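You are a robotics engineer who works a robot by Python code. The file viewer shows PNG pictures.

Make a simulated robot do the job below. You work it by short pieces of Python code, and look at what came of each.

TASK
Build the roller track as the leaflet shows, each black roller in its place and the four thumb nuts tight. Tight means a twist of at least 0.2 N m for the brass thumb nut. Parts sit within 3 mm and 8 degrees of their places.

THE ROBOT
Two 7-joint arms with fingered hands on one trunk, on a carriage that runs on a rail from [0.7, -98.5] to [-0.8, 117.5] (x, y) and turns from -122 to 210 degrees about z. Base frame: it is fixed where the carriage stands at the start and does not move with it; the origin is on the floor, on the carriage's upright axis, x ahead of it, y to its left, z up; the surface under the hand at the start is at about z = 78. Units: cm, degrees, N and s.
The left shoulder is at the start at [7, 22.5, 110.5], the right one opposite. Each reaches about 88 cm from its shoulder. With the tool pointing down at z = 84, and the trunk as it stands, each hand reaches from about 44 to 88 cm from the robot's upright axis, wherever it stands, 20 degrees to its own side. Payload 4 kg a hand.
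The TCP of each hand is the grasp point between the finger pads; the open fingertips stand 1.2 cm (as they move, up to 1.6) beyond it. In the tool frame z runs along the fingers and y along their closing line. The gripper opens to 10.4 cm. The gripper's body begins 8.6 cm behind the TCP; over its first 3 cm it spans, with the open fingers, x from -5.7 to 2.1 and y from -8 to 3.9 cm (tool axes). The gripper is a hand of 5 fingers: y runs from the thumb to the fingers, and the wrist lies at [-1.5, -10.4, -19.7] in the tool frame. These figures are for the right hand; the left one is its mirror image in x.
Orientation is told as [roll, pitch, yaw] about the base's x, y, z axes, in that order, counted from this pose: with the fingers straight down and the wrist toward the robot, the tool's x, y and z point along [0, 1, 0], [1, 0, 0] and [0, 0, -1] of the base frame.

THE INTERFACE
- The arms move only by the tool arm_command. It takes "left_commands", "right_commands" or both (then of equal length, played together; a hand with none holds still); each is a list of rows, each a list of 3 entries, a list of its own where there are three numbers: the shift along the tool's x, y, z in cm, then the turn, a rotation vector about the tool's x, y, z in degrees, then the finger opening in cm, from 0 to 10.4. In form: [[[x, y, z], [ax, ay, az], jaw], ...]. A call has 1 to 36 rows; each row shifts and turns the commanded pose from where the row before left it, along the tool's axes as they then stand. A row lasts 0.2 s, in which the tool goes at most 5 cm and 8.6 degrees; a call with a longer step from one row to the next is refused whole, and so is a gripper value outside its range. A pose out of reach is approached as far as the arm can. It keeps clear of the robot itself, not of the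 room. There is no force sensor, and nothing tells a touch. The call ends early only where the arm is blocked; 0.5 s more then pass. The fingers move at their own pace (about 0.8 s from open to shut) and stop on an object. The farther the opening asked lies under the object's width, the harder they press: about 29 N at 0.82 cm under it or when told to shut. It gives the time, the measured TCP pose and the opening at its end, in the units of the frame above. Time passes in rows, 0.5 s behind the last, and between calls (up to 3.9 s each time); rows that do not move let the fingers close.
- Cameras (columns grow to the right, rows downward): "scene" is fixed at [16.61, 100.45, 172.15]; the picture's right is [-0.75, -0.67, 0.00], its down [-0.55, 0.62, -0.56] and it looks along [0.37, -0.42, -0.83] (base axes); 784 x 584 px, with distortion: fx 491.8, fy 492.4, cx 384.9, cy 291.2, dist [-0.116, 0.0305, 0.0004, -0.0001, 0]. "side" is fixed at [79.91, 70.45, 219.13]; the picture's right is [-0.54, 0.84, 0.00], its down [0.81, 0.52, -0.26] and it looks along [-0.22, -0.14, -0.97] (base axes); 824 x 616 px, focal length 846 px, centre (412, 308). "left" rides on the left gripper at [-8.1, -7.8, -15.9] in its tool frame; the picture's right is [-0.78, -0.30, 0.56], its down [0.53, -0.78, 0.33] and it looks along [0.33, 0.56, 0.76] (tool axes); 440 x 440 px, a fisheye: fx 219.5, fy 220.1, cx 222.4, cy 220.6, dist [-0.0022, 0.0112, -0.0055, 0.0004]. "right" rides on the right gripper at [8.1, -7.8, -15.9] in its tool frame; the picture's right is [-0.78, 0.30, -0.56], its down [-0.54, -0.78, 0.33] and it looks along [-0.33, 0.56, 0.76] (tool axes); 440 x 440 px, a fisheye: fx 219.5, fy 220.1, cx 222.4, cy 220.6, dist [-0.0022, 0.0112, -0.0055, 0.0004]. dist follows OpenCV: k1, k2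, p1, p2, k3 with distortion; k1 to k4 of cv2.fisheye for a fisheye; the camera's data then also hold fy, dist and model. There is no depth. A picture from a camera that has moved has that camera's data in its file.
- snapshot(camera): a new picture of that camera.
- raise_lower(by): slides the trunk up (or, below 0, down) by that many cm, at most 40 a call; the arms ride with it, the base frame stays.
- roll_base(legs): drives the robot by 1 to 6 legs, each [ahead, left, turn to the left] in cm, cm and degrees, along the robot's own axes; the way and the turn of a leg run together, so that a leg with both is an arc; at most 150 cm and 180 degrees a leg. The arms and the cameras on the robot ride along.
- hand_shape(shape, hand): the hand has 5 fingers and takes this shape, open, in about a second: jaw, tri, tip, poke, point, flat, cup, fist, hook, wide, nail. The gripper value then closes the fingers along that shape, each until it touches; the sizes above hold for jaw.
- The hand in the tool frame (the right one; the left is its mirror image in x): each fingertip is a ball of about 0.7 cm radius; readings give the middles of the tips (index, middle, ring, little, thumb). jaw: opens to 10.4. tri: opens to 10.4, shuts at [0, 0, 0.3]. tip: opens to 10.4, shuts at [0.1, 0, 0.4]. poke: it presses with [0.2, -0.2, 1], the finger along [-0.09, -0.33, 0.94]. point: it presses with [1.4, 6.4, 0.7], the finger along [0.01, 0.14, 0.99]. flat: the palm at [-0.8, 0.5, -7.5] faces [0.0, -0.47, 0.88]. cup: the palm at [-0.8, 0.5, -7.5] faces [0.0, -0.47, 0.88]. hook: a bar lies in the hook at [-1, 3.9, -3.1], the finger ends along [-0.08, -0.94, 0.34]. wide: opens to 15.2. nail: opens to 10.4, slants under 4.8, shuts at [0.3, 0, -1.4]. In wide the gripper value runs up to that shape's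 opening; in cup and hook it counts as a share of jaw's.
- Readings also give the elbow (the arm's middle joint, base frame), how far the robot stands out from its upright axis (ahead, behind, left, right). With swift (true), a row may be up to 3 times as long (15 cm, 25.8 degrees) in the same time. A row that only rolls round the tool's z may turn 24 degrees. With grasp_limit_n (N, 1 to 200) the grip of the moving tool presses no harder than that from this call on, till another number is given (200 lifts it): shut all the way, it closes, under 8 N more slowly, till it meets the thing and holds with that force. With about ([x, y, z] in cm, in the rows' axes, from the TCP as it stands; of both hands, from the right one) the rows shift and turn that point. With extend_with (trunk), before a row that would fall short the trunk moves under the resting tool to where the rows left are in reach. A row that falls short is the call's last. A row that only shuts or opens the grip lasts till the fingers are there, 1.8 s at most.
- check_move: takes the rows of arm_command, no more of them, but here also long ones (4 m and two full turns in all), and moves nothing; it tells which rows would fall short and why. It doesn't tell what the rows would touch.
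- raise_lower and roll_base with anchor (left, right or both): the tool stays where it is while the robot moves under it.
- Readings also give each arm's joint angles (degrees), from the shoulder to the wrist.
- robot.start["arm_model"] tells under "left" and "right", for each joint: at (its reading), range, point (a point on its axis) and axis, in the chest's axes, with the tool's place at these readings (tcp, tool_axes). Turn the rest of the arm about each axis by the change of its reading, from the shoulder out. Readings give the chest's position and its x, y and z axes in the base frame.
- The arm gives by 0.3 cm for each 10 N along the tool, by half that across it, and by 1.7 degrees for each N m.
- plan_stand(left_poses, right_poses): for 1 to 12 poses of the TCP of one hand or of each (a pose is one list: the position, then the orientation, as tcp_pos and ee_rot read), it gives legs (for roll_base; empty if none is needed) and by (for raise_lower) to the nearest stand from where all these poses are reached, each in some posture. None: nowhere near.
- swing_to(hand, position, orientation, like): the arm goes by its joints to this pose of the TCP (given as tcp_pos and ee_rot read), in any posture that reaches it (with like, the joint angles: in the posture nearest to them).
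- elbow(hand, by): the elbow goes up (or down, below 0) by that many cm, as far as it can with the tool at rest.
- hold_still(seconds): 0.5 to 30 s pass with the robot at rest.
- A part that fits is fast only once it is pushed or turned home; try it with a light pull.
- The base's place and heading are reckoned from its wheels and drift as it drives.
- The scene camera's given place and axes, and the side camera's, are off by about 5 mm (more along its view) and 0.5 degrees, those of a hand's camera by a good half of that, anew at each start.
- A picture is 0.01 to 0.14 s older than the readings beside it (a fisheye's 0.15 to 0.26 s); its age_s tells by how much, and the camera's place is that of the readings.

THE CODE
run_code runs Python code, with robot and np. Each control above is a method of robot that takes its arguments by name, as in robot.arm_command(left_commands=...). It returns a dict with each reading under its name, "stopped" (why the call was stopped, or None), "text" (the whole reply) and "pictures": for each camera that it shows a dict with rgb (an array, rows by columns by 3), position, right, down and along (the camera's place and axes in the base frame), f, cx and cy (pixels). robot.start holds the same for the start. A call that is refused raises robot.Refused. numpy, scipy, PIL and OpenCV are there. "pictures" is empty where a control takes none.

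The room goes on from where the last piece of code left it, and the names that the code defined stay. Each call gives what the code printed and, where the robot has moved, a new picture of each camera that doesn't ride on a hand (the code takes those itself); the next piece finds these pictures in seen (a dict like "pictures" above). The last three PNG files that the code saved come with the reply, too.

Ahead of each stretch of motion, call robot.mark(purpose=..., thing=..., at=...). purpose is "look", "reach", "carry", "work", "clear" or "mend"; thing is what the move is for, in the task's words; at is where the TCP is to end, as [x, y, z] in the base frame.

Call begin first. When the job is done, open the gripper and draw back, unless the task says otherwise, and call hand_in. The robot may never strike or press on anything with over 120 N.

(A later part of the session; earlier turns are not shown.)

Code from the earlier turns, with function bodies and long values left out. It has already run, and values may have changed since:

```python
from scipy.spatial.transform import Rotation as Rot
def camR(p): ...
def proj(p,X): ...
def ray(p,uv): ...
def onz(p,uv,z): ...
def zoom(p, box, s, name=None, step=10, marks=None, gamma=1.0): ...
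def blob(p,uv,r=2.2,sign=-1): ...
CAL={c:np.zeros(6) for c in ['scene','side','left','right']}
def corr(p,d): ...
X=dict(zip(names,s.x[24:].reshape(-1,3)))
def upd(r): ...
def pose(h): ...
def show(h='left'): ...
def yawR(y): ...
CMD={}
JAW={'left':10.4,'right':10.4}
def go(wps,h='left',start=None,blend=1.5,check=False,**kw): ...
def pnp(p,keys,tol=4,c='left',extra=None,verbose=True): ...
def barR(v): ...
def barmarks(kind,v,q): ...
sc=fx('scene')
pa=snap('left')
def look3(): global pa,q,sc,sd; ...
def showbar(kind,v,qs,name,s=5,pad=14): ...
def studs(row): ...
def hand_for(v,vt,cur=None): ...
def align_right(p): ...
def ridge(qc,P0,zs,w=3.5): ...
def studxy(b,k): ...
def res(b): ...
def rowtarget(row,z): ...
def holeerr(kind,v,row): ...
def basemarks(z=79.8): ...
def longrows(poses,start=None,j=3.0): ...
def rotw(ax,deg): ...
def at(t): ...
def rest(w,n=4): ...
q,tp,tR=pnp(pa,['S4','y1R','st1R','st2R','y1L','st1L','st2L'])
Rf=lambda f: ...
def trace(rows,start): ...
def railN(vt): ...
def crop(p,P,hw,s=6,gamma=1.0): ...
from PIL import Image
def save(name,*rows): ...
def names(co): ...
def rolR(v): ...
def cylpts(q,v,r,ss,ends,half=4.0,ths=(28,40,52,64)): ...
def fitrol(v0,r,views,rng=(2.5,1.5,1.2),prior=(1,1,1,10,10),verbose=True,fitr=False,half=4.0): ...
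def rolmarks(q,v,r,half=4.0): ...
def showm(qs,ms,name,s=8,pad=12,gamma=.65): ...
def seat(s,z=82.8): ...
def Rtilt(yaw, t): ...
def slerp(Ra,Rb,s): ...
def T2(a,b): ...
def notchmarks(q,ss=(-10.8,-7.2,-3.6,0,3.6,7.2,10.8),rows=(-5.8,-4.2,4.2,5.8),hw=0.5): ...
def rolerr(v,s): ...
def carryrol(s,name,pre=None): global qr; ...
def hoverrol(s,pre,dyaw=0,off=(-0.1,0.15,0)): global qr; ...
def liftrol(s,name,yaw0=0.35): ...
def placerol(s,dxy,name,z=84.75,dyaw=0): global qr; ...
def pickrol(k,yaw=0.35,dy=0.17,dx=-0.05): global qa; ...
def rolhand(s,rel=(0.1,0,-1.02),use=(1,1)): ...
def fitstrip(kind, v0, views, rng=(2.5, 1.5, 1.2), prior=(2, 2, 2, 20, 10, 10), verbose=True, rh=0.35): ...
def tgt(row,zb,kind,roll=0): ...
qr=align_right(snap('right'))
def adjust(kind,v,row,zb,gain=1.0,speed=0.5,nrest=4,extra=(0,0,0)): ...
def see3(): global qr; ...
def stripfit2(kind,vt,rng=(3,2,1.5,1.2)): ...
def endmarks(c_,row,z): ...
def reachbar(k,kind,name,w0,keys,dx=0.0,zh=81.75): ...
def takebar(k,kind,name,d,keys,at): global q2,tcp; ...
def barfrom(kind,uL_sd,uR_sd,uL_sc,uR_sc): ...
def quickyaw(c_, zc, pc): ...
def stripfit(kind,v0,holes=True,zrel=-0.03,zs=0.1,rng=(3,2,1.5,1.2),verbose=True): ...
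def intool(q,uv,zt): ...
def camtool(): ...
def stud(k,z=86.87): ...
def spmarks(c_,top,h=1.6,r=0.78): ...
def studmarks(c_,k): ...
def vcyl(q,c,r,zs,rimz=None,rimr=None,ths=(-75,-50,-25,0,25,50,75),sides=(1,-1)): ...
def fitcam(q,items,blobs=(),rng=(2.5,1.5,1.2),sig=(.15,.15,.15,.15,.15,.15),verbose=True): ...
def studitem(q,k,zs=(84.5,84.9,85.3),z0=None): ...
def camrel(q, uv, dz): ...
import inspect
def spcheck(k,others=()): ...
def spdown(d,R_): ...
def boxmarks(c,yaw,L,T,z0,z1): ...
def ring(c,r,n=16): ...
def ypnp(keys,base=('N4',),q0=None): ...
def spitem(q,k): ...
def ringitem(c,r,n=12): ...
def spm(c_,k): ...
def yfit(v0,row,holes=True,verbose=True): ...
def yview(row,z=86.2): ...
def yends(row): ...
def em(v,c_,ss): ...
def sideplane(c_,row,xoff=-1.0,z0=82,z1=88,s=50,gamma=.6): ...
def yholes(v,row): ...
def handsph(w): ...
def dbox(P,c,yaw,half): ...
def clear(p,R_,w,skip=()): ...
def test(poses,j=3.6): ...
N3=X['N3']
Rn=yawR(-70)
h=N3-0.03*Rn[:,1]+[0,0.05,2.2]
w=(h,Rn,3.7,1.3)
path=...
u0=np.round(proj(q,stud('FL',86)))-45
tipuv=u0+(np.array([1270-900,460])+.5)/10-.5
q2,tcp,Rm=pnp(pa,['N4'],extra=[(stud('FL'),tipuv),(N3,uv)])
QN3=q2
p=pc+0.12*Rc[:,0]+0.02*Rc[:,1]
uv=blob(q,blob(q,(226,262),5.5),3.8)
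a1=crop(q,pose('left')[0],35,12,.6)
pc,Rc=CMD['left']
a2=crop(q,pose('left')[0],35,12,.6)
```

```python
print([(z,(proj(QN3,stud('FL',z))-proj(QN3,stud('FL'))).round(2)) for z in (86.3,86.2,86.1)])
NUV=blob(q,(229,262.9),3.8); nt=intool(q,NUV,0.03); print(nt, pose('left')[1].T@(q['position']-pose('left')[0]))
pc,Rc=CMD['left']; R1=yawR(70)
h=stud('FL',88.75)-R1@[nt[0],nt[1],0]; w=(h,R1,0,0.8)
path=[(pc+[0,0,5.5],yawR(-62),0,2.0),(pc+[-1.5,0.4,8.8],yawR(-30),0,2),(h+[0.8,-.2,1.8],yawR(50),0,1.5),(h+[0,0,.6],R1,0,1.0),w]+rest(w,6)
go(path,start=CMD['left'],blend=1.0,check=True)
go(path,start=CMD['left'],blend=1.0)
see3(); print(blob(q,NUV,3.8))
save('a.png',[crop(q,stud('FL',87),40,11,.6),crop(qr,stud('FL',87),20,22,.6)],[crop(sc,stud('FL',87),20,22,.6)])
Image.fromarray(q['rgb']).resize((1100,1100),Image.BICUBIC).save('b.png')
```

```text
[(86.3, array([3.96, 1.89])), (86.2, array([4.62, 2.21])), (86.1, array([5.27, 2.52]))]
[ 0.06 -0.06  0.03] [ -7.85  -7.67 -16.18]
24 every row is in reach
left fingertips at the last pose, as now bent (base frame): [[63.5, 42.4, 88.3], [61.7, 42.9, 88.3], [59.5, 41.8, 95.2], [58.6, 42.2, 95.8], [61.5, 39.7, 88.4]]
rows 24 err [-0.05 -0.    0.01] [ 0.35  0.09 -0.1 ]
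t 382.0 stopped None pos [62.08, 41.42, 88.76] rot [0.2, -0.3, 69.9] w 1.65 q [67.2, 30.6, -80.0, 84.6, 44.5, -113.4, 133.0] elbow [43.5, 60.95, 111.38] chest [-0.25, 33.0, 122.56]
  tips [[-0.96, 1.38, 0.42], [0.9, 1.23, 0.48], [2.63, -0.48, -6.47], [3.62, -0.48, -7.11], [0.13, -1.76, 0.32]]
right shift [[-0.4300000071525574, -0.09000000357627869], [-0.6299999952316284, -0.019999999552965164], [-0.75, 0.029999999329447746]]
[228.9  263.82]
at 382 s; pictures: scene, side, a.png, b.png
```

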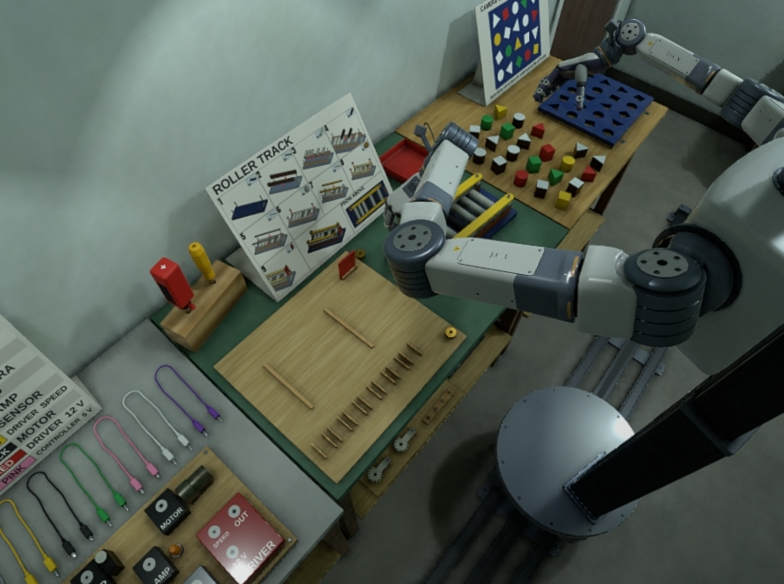

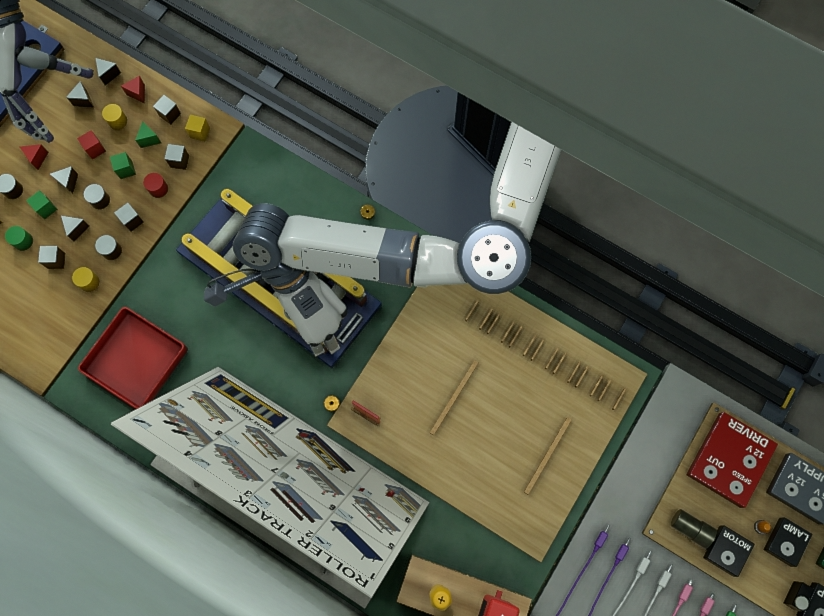

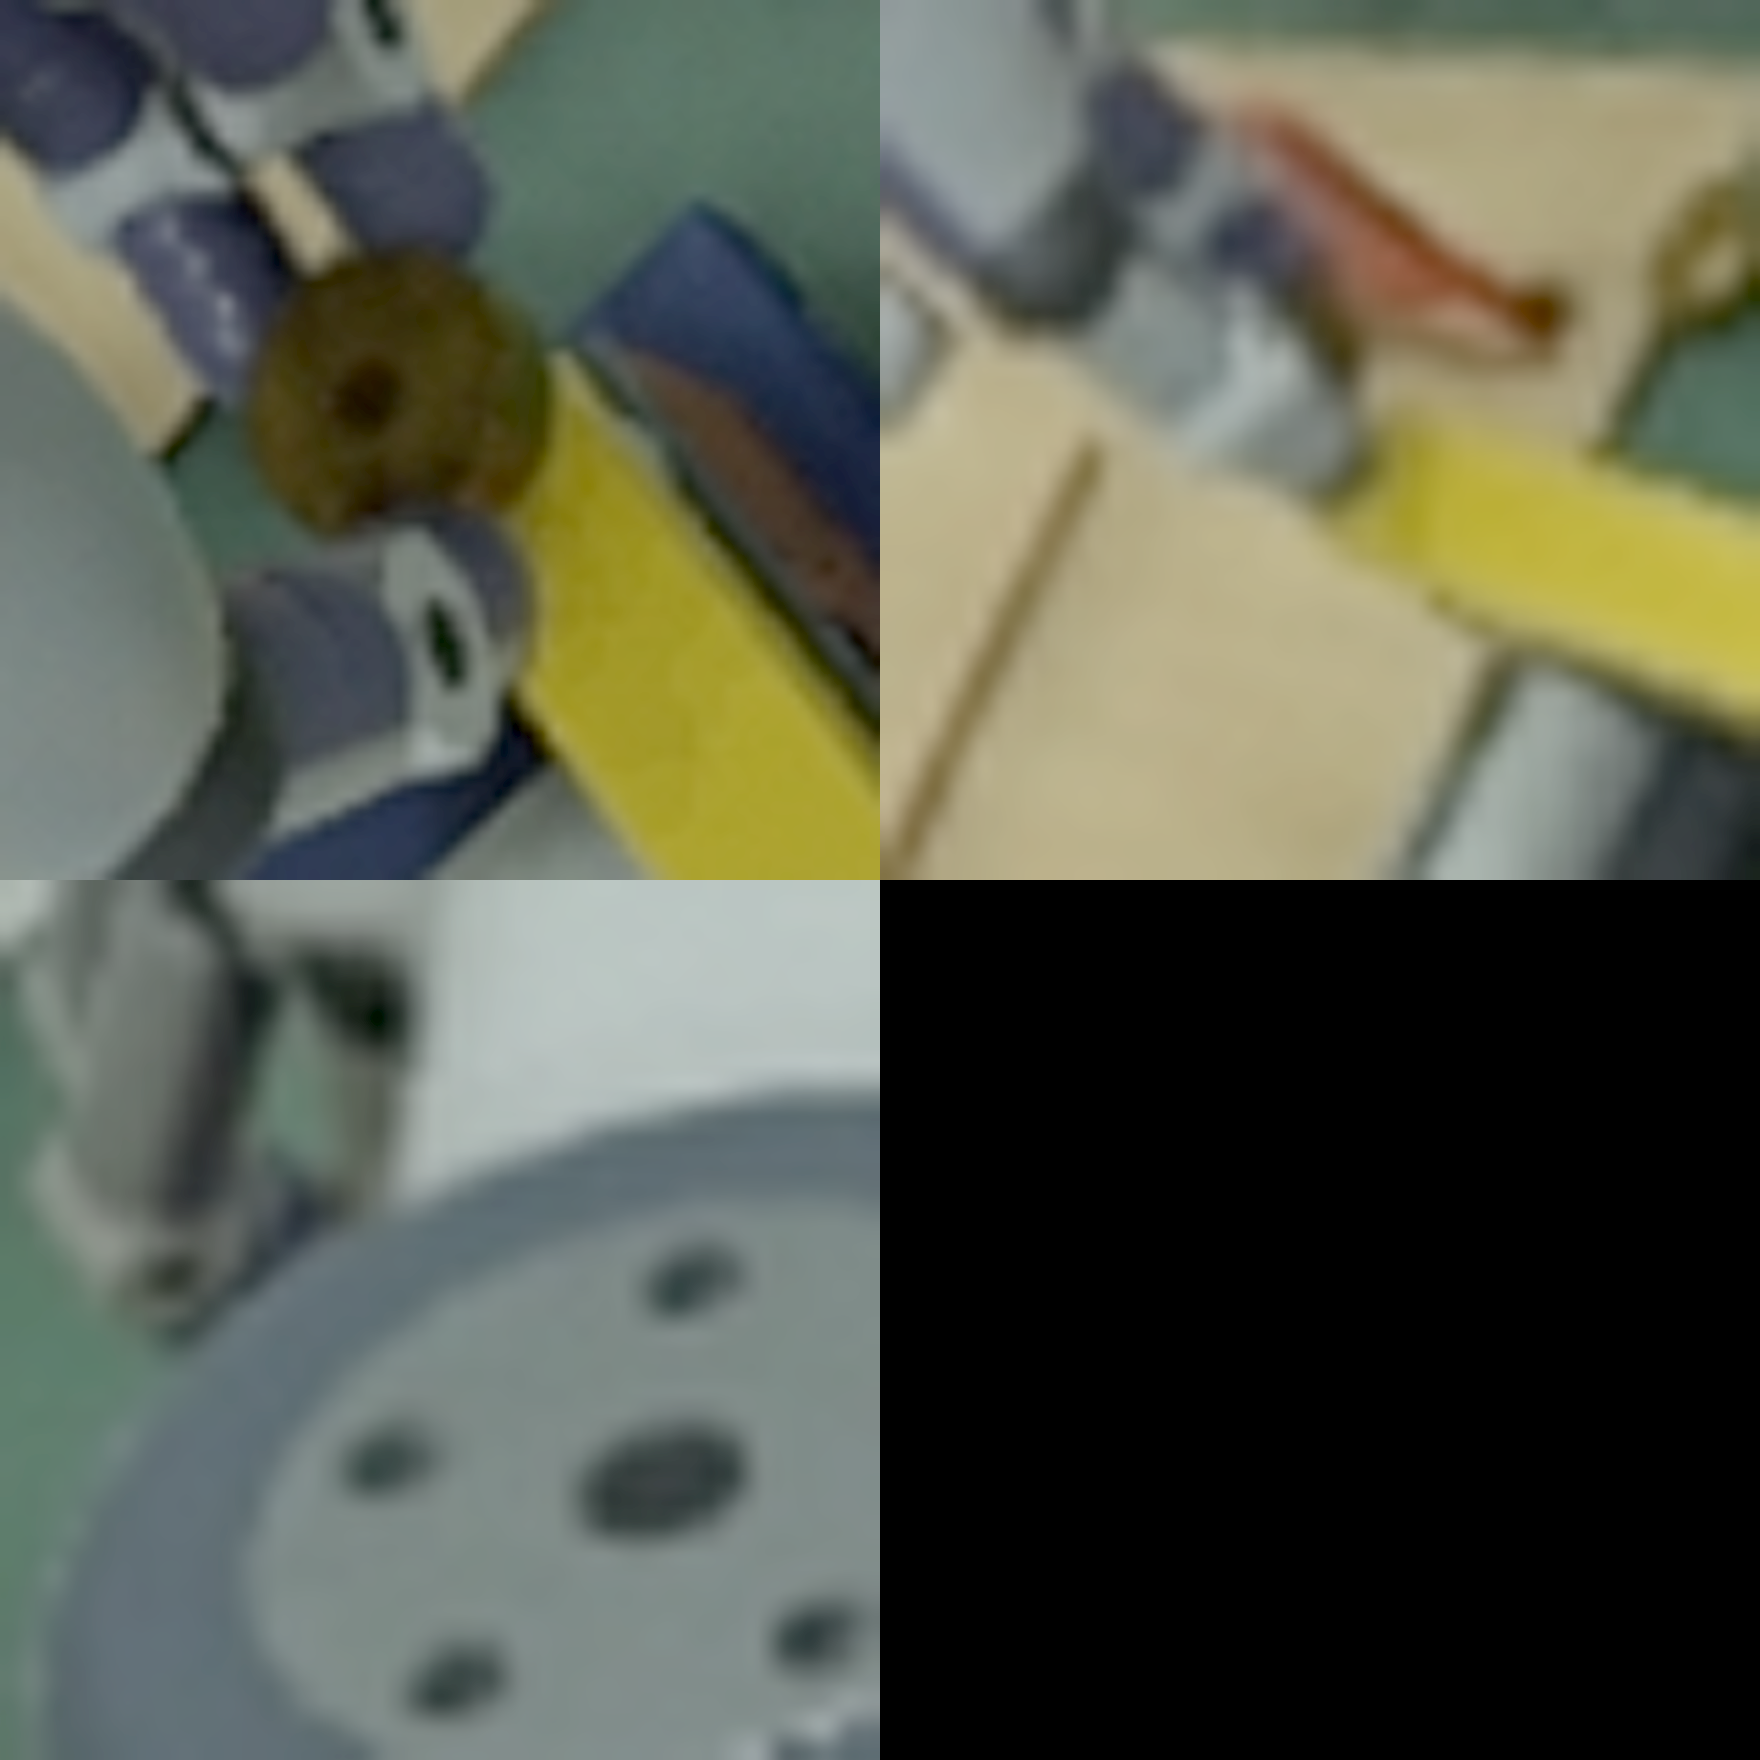

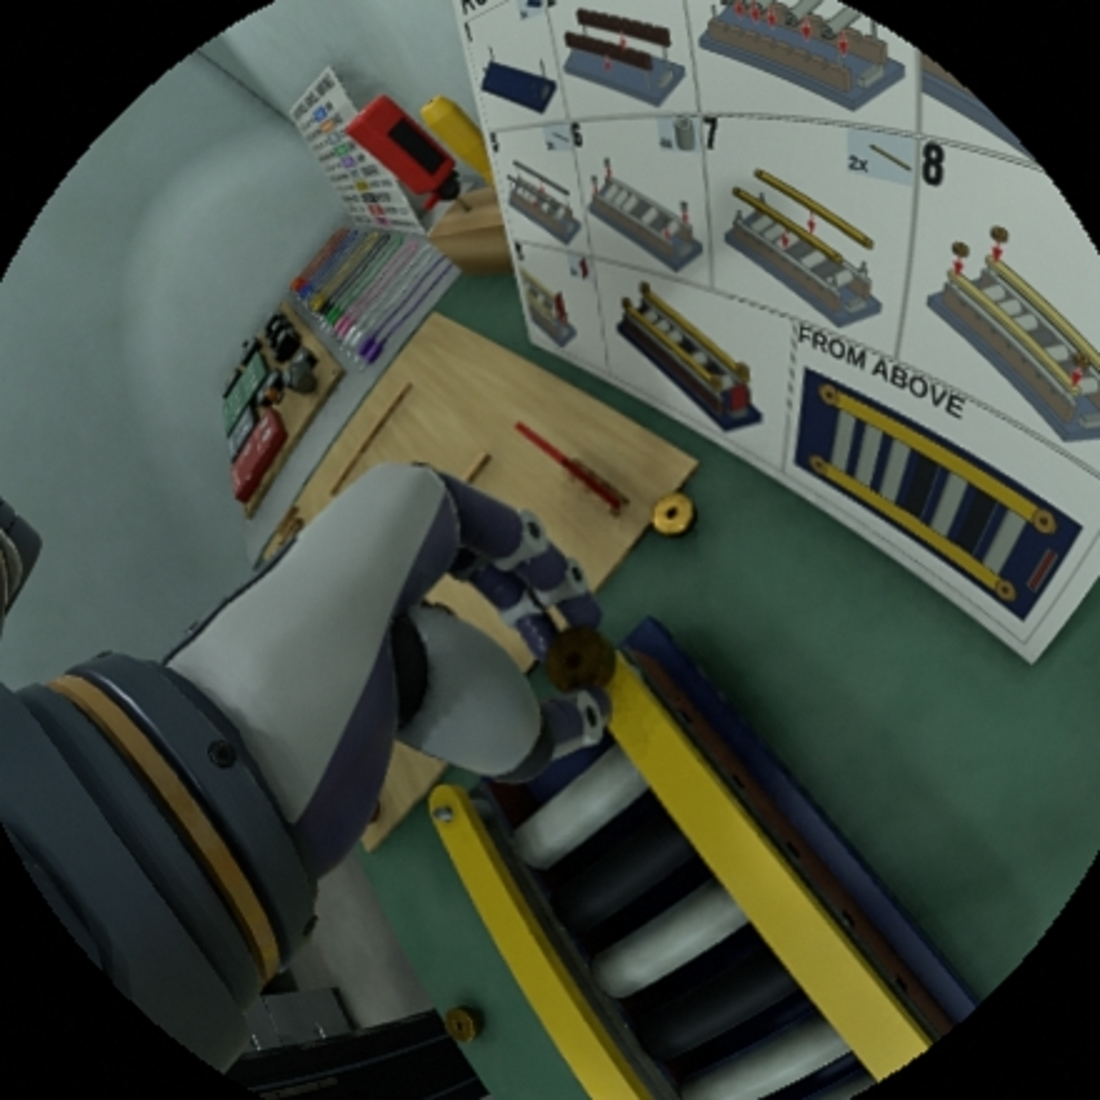

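```python
ZY=86.15; X.pop('N3',None)
def yitems(c_,row,ss,ends=(),sides=(0,1),W=0.98):
    v=tgt(row,ZY-.6,'yellow'); R_=barR(v); cl=R_.T@(c_['position']-v[:3])
    cs=np.array([[-W,0],[W,0],[-W,-.6],[W,-.6]]); an=np.arctan2(cs[:,0]-cl[0],cl[2]-cs[:,1]); its=[]
    for i,e in enumerate((an.argmin(),an.argmax())):
        if i in sides and len(ss): its.append((v[:3]+np.array([[cs[e,0],s_,0] for s_ in ss])@R_.T,np.tile(R_[:,1],(len(ss),1))))
    for sg,ths in ends:
        th=np.radians(ths); its.append((v[:3]+np.c_[W*np.sin(th),sg*(14+W*np.cos(th)),0*th]@R_.T,np.c_[np.cos(th),-sg*np.sin(th),0*th]@R_.T))
    return its
def nutmarks(c_,top): return proj(c_,np.vstack([ring(top,1.3,16),ring(top-[0,0,.85],1.3,16),[top]]))
its=yitems(q,'F',[9,7,5,3,1,-1])+yitems(q,'N',[12,10,8,6,4],ends=[(1,[-60,-30,0,30])])
bl=[(X[k],blob(q,blob(q,proj(q,X[k]),3),2.6)) for k in ('N4','N1')]
qq=fitcam(q,its,blobs=bl,sig=(.15,.15,.1,.15,.15,.2))
uv=blob(q,NUV,3.8); top=camrel(qq,uv,16.21); print(top,(top-stud('FL'))[:2],(camrel(q,uv,16.21)-stud('FL'))[:2],[proj(qq,P)-u for P,u in bl])
m=np.vstack([proj(qq,P) for P,T_ in its]+[nutmarks(qq,top),proj(qq,np.array([stud('NL'),stud('NL',ZY),stud('FL'),X['N4'],X['N1']]))])
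zoom(q,(160,190,360,425),6,'a.png',step=20,gamma=.65,marks=m)
zoom(q,(210,240,260,290),18,'b.png',step=10,gamma=.55,marks=m)
```

```text
cam [ 0.05 -0.01 -0.07  0.04  0.06  0.14] [(6, 0.33), (6, 0.17), (5, 0.11), (5, 0.09), (4, 0.04)]
[62.34 41.18 88.64] [ 0.29 -0.21] [ 0.24 -0.21] [array([-0.03,  0.  ]), array([-0.51,  0.06])]
at 382 s; pictures: a.png, b.png
```

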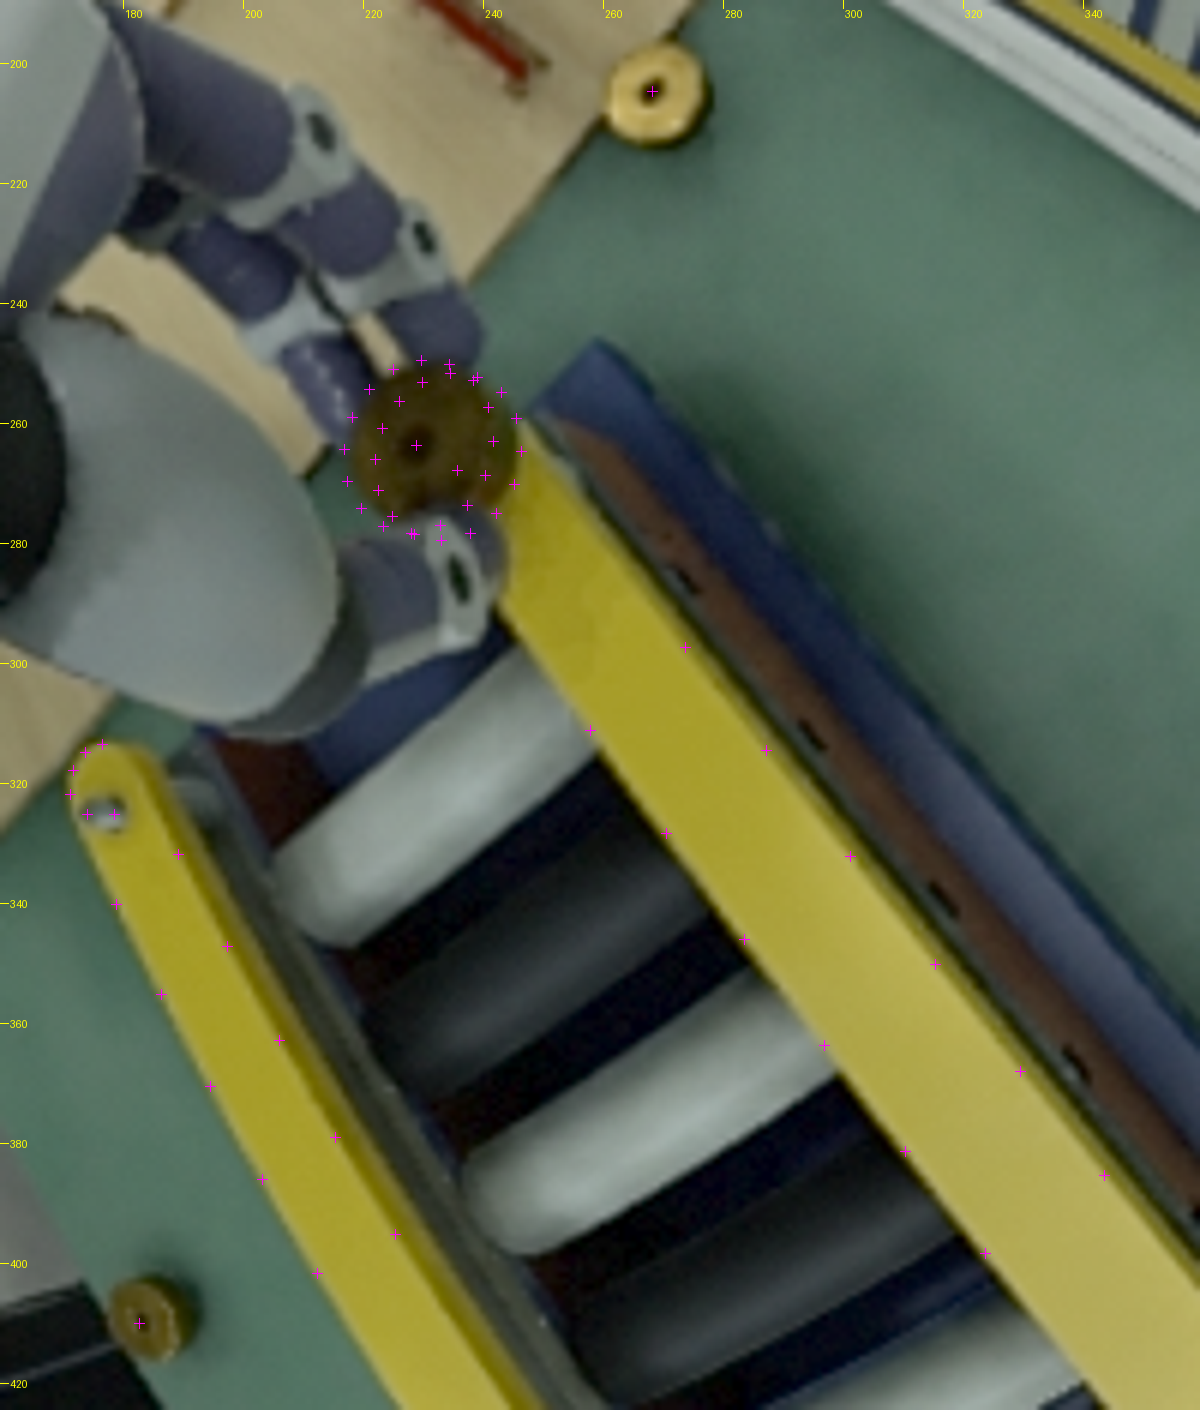

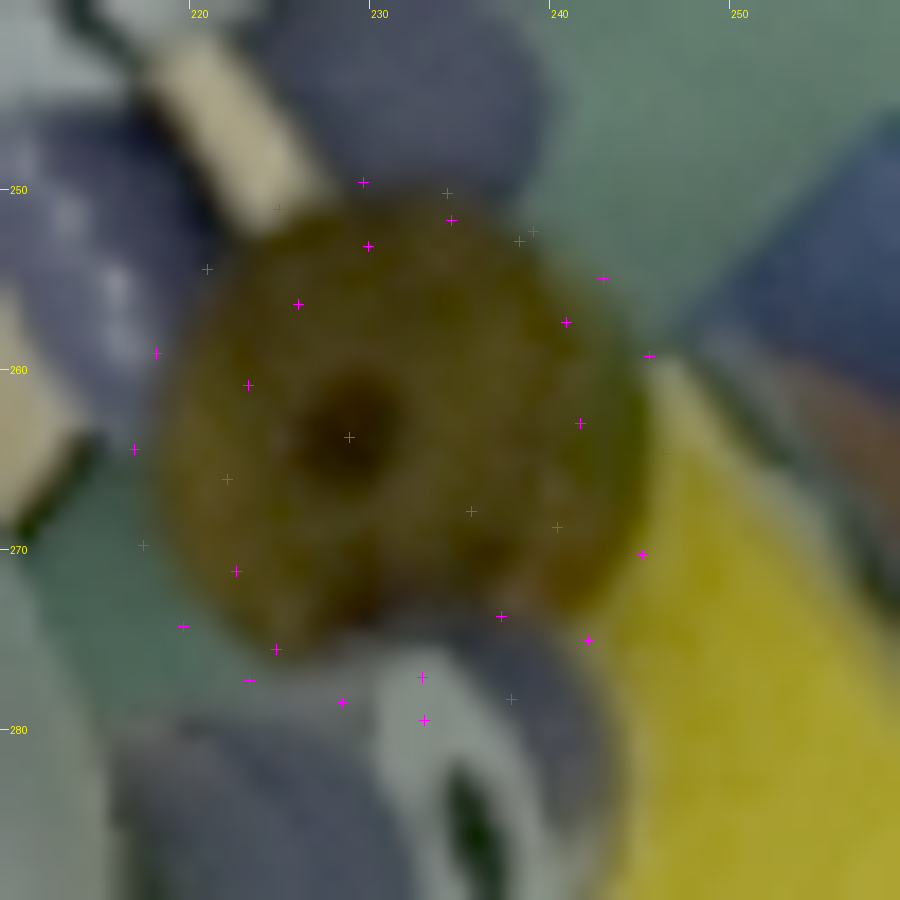

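```python
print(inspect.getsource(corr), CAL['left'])
pc,Rc=CMD['left']; w=(pc+[-0.25,0.15,-0.5],Rc,0,0.3)
go([w]+rest(w,6),start=CMD['left'])
def nutcheck(k,itsf,keys=(),dz=16.32,show_=True):
    global uv
    its=itsf(q); bl=[(X[k_],blob(q,blob(q,proj(q,X[k_]),3),2.6)) for k_ in keys]
    qq=fitcam(q,its,blobs=bl,sig=(.15,.15,.1,.15,.15,.2))
    uv=blob(q,NUV,3.8); top=camrel(qq,uv,dz); print('uv',uv,'top',top,'rel',(top-stud(k))[:2],'raw',(camrel(q,uv,dz)-stud(k))[:2],[(proj(qq,P)-u).round(1) for P,u in bl])
    if show_:
        m=np.vstack([proj(qq,P) for P,T_ in its]+[proj(qq,np.vstack([ring(top,1.2,16),[top]])),proj(qq,np.array([stud(k_) for k_ in ('NL','FL','NR','FR')]))])
        zoom(q,(130,150,400,400),5,'a.png',step=20,gamma=.65,marks=m)
    return qq,top
itFL70=lambda c_: yitems(c_,'F',[9,7,5,3,1,-1])+yitems(c_,'N',[12,10,8,6,4],ends=[(1,[-60,-30,0,30])])
see3(); qq,top=nutcheck('FL',itFL70,('N4','N1'),show_=False)
```

```text
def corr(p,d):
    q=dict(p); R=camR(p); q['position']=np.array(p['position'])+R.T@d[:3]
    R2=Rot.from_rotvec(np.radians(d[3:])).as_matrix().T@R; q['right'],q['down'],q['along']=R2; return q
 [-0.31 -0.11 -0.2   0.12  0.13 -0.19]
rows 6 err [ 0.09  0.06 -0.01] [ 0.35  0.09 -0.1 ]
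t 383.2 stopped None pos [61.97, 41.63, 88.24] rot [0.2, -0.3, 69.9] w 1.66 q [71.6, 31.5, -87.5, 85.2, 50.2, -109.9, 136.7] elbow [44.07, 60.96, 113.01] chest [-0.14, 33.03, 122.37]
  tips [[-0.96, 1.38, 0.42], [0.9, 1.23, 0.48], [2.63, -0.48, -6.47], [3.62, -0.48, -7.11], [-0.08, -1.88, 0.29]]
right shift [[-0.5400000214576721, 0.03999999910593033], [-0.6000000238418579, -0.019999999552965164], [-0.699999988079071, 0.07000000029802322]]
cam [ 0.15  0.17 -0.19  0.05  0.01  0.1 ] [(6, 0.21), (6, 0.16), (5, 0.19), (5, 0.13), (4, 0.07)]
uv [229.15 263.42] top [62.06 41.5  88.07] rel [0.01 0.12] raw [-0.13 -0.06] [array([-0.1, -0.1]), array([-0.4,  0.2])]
at 383 s; pictures: scene, side
```

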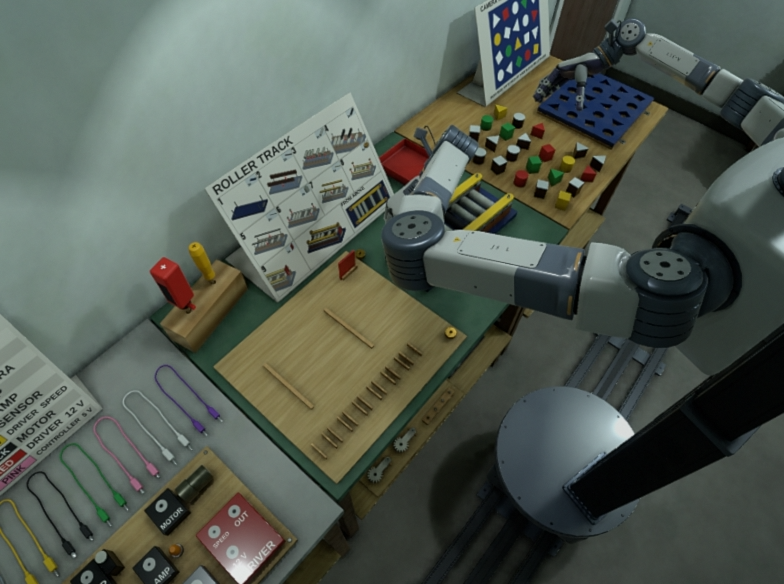

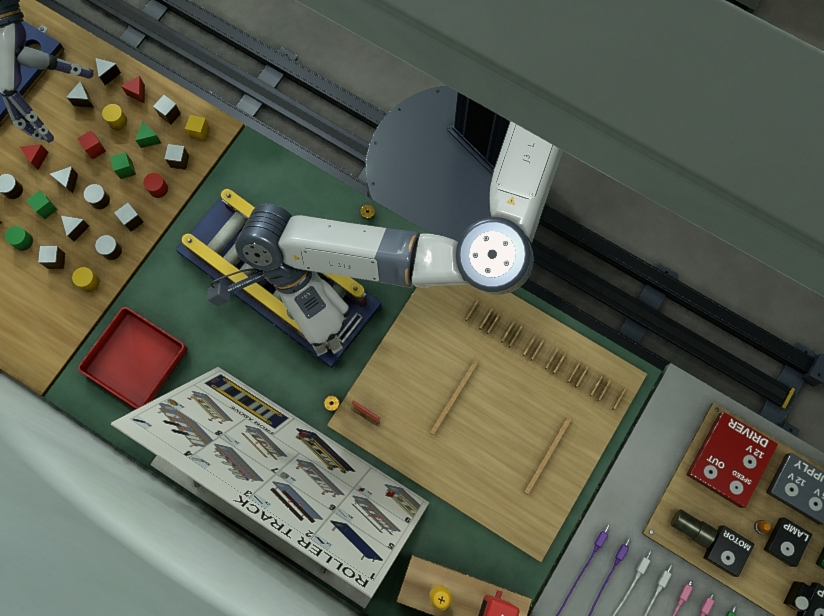

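```python
robot.mark(purpose='carry',thing='brass thumb nut',at=stud('FL',87.8).tolist())
pc,Rc=CMD['left']; w=(pc+[0,-0.08,-0.42],Rc,0,0.12)
go([(pc+[0,-0.08,0.0],Rc,0,.1),w]+rest(w,4),start=CMD['left'],blend=0)
see3(); qq,top=nutcheck('FL',itFL70,('N4','N1'),show_=False)
save('a.png',[crop(q,stud('FL',87.3),30,14,.55),crop(qr,stud('FL',87),20,21,.6)])
```

```text
rows 6 err [ 0.08 -0.   -0.01] [ 0.32 -0.01 -0.1 ]
t 384.5 stopped None pos [61.96, 41.49, 87.82] rot [0.1, -0.3, 69.9] w 1.63 q [71.2, 31.3, -87.5, 84.9, 49.9, -109.7, 136.8] elbow [43.93, 61.13, 112.86] chest [-0.18, 33.03, 122.37]
  tips [[-0.96, 1.38, 0.42], [0.88, 1.33, 0.41], [2.63, -0.48, -6.47], [3.62, -0.48, -7.11], [0.07, -1.86, 0.34]]
right shift [[-0.30000001192092896, -0.019999999552965164], [-0.5099999904632568, -0.09000000357627869], [-0.5899999737739563, 0.029999999329447746]]
cam [0.14 0.09 0.08 0.04 0.04 0.18] [(6, 0.3), (6, 0.16), (5, 0.1), (5, 0.1), (4, 0.14)]
uv [229.11 262.97] top [62.04 41.45 87.78] rel [-0.02  0.07] raw [-0.15 -0.03] [array([-0.1, -0.2]), array([-0.4,  0.3])]
at 385 s; pictures: scene, side, a.png
```

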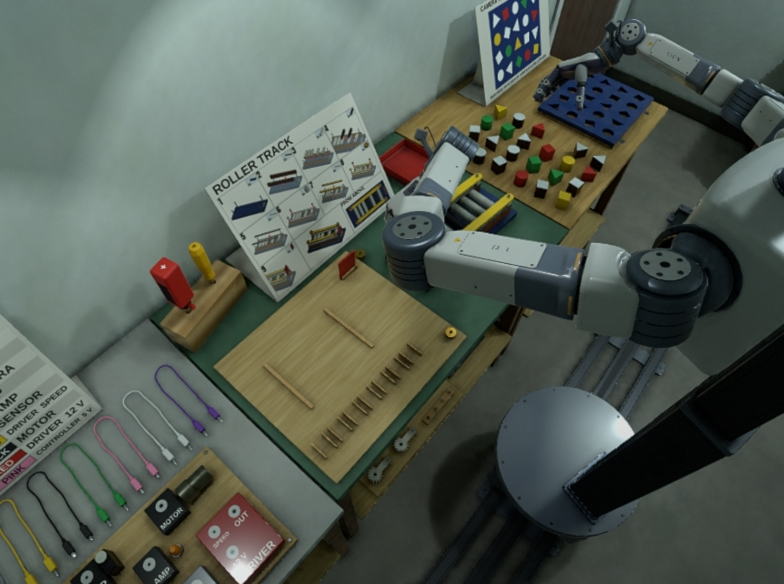

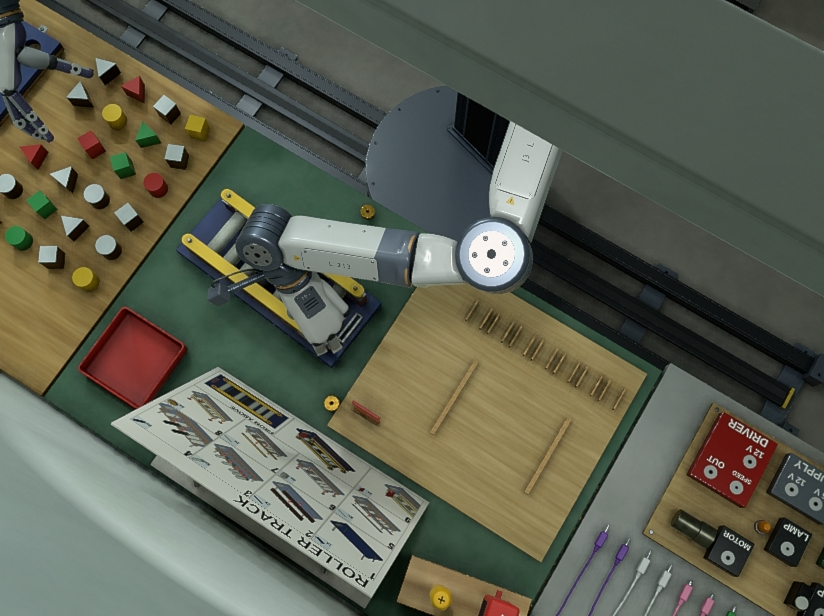

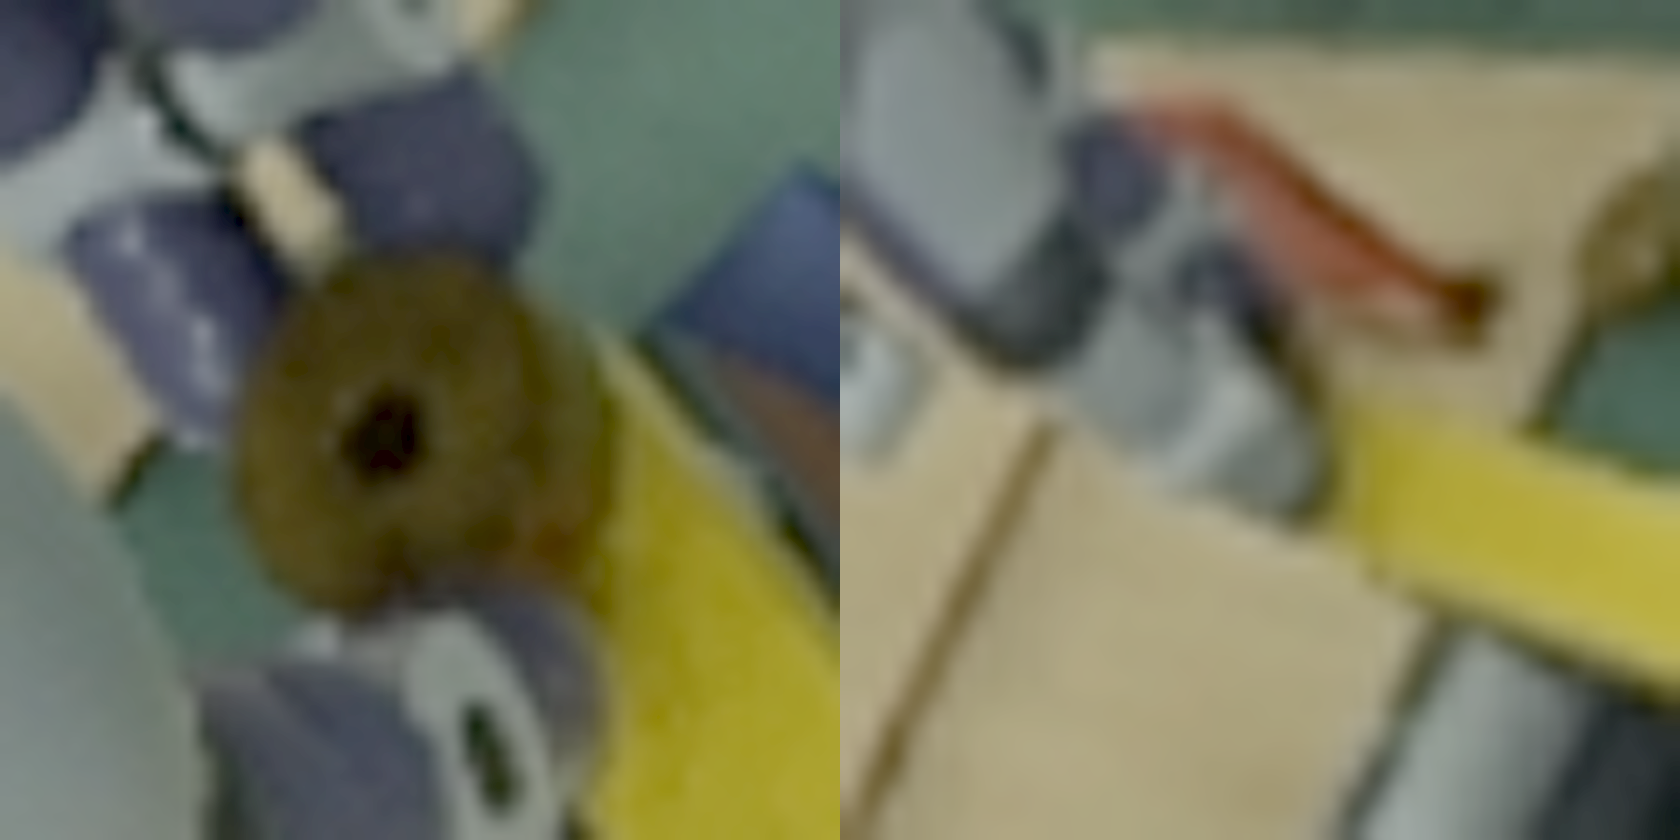

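```python
def nutintool(c_,uv,zt=0.03):
    p_,R_=pose('left'); Rc_=camR(c_)@R_   # rows: camera axes in the tool
    o=np.array([-8.1,-7.8,-15.9])+Rc_.T@CAL['left'][:3]; d=R_.T@ray(c_,uv); return o+d*(zt-o[2])/d[2]
nt=nutintool(q,uv); print('nut in tool',nt)
def yawof(R_): return np.degrees(np.arctan2(R_[1,1],R_[0,1]))
YAW=70.0
def turn(y1_,k,e1,z1,step=12,jaw=0,nt_=None,**kw):
    # turn about the nut's axis; the TCP's offset from the ideal goes linearly to e1, its height to z1
    global YAW
    nt_=nt if nt_ is None else nt_
    p0,R0_=CMD['left']; n=int(np.ceil(abs(y1_-YAW)/step)); ideal=lambda y: stud(k,0)-yawR(y)@[nt_[0],nt_[1],0]
    e0=p0-ideal(YAW); e1=np.r_[e1,z1]; rows=[]; p,R_=p0,R0_
    for i in range(1,n+1):
        y=YAW+(y1_-YAW)*i/n; pn=ideal(y)+e0+(e1-e0)*i/n; Rn=yawR(y)
        rows.append([(R_.T@(pn-p)).tolist(),np.degrees(Rot.from_matrix(R_.T@Rn).as_rotvec()).tolist(),jaw]); p,R_=pn,Rn
    return rows,(p,R_)
def play(rows,end,y=None,**kw):
    global YAW
    r=upd(robot.arm_command(left_commands=rows,**kw)); CMD['left']=end; JAW['left']=rows[-1][2]
    if y is not None: YAW=y
    if r['stopped']: print('STOPPED',r['text'])
    p,R_=pose('left'); print('err',(p-end[0]).round(2),np.degrees(Rot.from_matrix(R_@end[1].T).as_rotvec()).round(2)); show()
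print('e0',CMD['left'][0]-(stud('FL',0)-yawR(70)@[nt[0],nt[1],0]))
robot.mark(purpose='work',thing='brass thumb nut',at=stud('FL',87.4).tolist())
pc,Rc=CMD['left']; w=(pc+[0,-0.02,-0.22],Rc,0,0.11); go([w],start=CMD['left'])
rows,end=turn(-60,'FL',(0.12,0.1),CMD['left'][0][2]-0.03,step=12)
try: print(robot.check_move(left_commands=rows)['text'][:200])
except Exception as e: print(e)
```

```text
nut in tool [-0.06 -0.12  0.03]
e0 [-0.16 -0.02 87.83]
rows 4 err [0.13 0.11 0.26] [ 0.32 -0.01  0.  ]
t 385.6 stopped None pos [62.01, 41.58, 87.87] rot [0.1, -0.3, 70.0] w 1.64 q [71.1, 31.2, -87.5, 84.8, 49.8, -109.6, 136.8] elbow [44.01, 60.98, 112.82] chest [-0.27, 33.05, 122.59]
  tips [[-0.96, 1.38, 0.42], [0.88, 1.33, 0.41], [2.63, -0.48, -6.47], [3.62, -0.48, -7.11], [0.07, -1.86, 0.34]]
every row is in reach
left fingertips at the last pose, as now bent (base frame): [[62.1, 39.7, 87.1], [63.7, 40.7, 87.1], [64.3, 43.1, 94.1], [65.1, 43.6, 94.7], [61.4, 43.0, 87.3]]
at 386 s; pictures: scene, side
```

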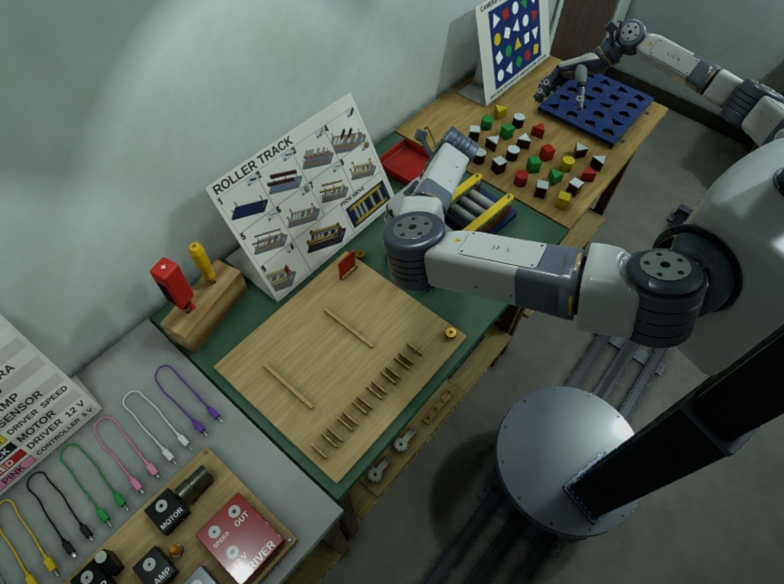

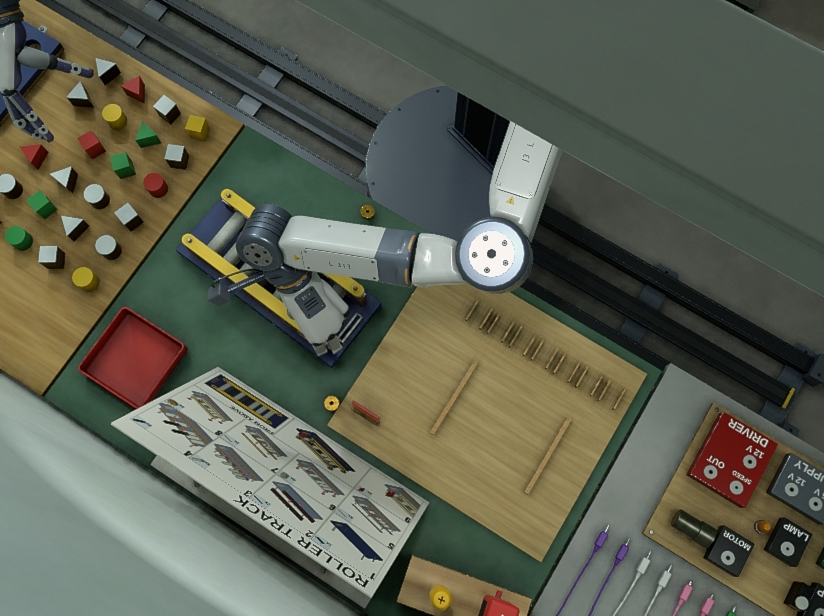

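```python
see3(); qq,top=nutcheck('FL',itFL70,('N4','N1'),show_=False)
rows,end=turn(-60,'FL',(0.12,0.1),CMD['left'][0][2],step=12)
try: play(rows,end,-60)
except robot.Refused as e:
    print('refused',e); rows,end=turn(-60,'FL',(0.12,0.1),CMD['left'][0][2],step=8.5); play(rows,end,-60)
see3(); print(blob(q,NUV,3.8))
save('a.png',[crop(q,stud('FL',87.3),30,14,.55),crop(qr,stud('FL',87),20,21,.6)],[crop(sc,stud('FL',87),20,21,.6)])
Image.fromarray(q['rgb']).resize((1100,1100),Image.BICUBIC).save('b.png')
```

```text
right shift [[-0.28999999165534973, -0.03999999910593033], [-0.47999998927116394, -0.14000000059604645], [-0.550000011920929, -0.05000000074505806]]
cam [ 0.22  0.03 -0.09  0.04  0.02  0.1 ] [(6, 0.22), (6, 0.2), (5, 0.14), (5, 0.1), (4, 0.11)]
uv [228.74 262.78] top [62.02 41.49 87.72] rel [-0.03  0.11] raw [-0.24  0.07] [array([-0.1, -0.1]), array([-0.3,  0.4])]
err [ 0.03 -0.03  0.19] [ 0.19 -0.12  0.1 ]
t 388.1 stopped None pos [62.31, 41.38, 87.8] rot [0.2, 0.1, -59.9] w 1.68 q [83.1, 55.7, -106.4, 92.8, 91.4, -31.7, -10.8] elbow [39.25, 73.91, 119.4] chest [-0.26, 33.01, 122.72]
  tips [[-0.96, 1.38, 0.42], [0.88, 1.33, 0.41], [2.63, -0.48, -6.47], [3.62, -0.48, -7.11], [-0.06, -1.8, 0.25]]
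right shift [[-0.36000001430511475, -0.12999999523162842], [-0.6100000143051147, -0.28999999165534973], [-0.6600000262260437, -0.20999999344348907]]
[228.49 262.73]
at 388 s; pictures: scene, side, a.png, b.png
```

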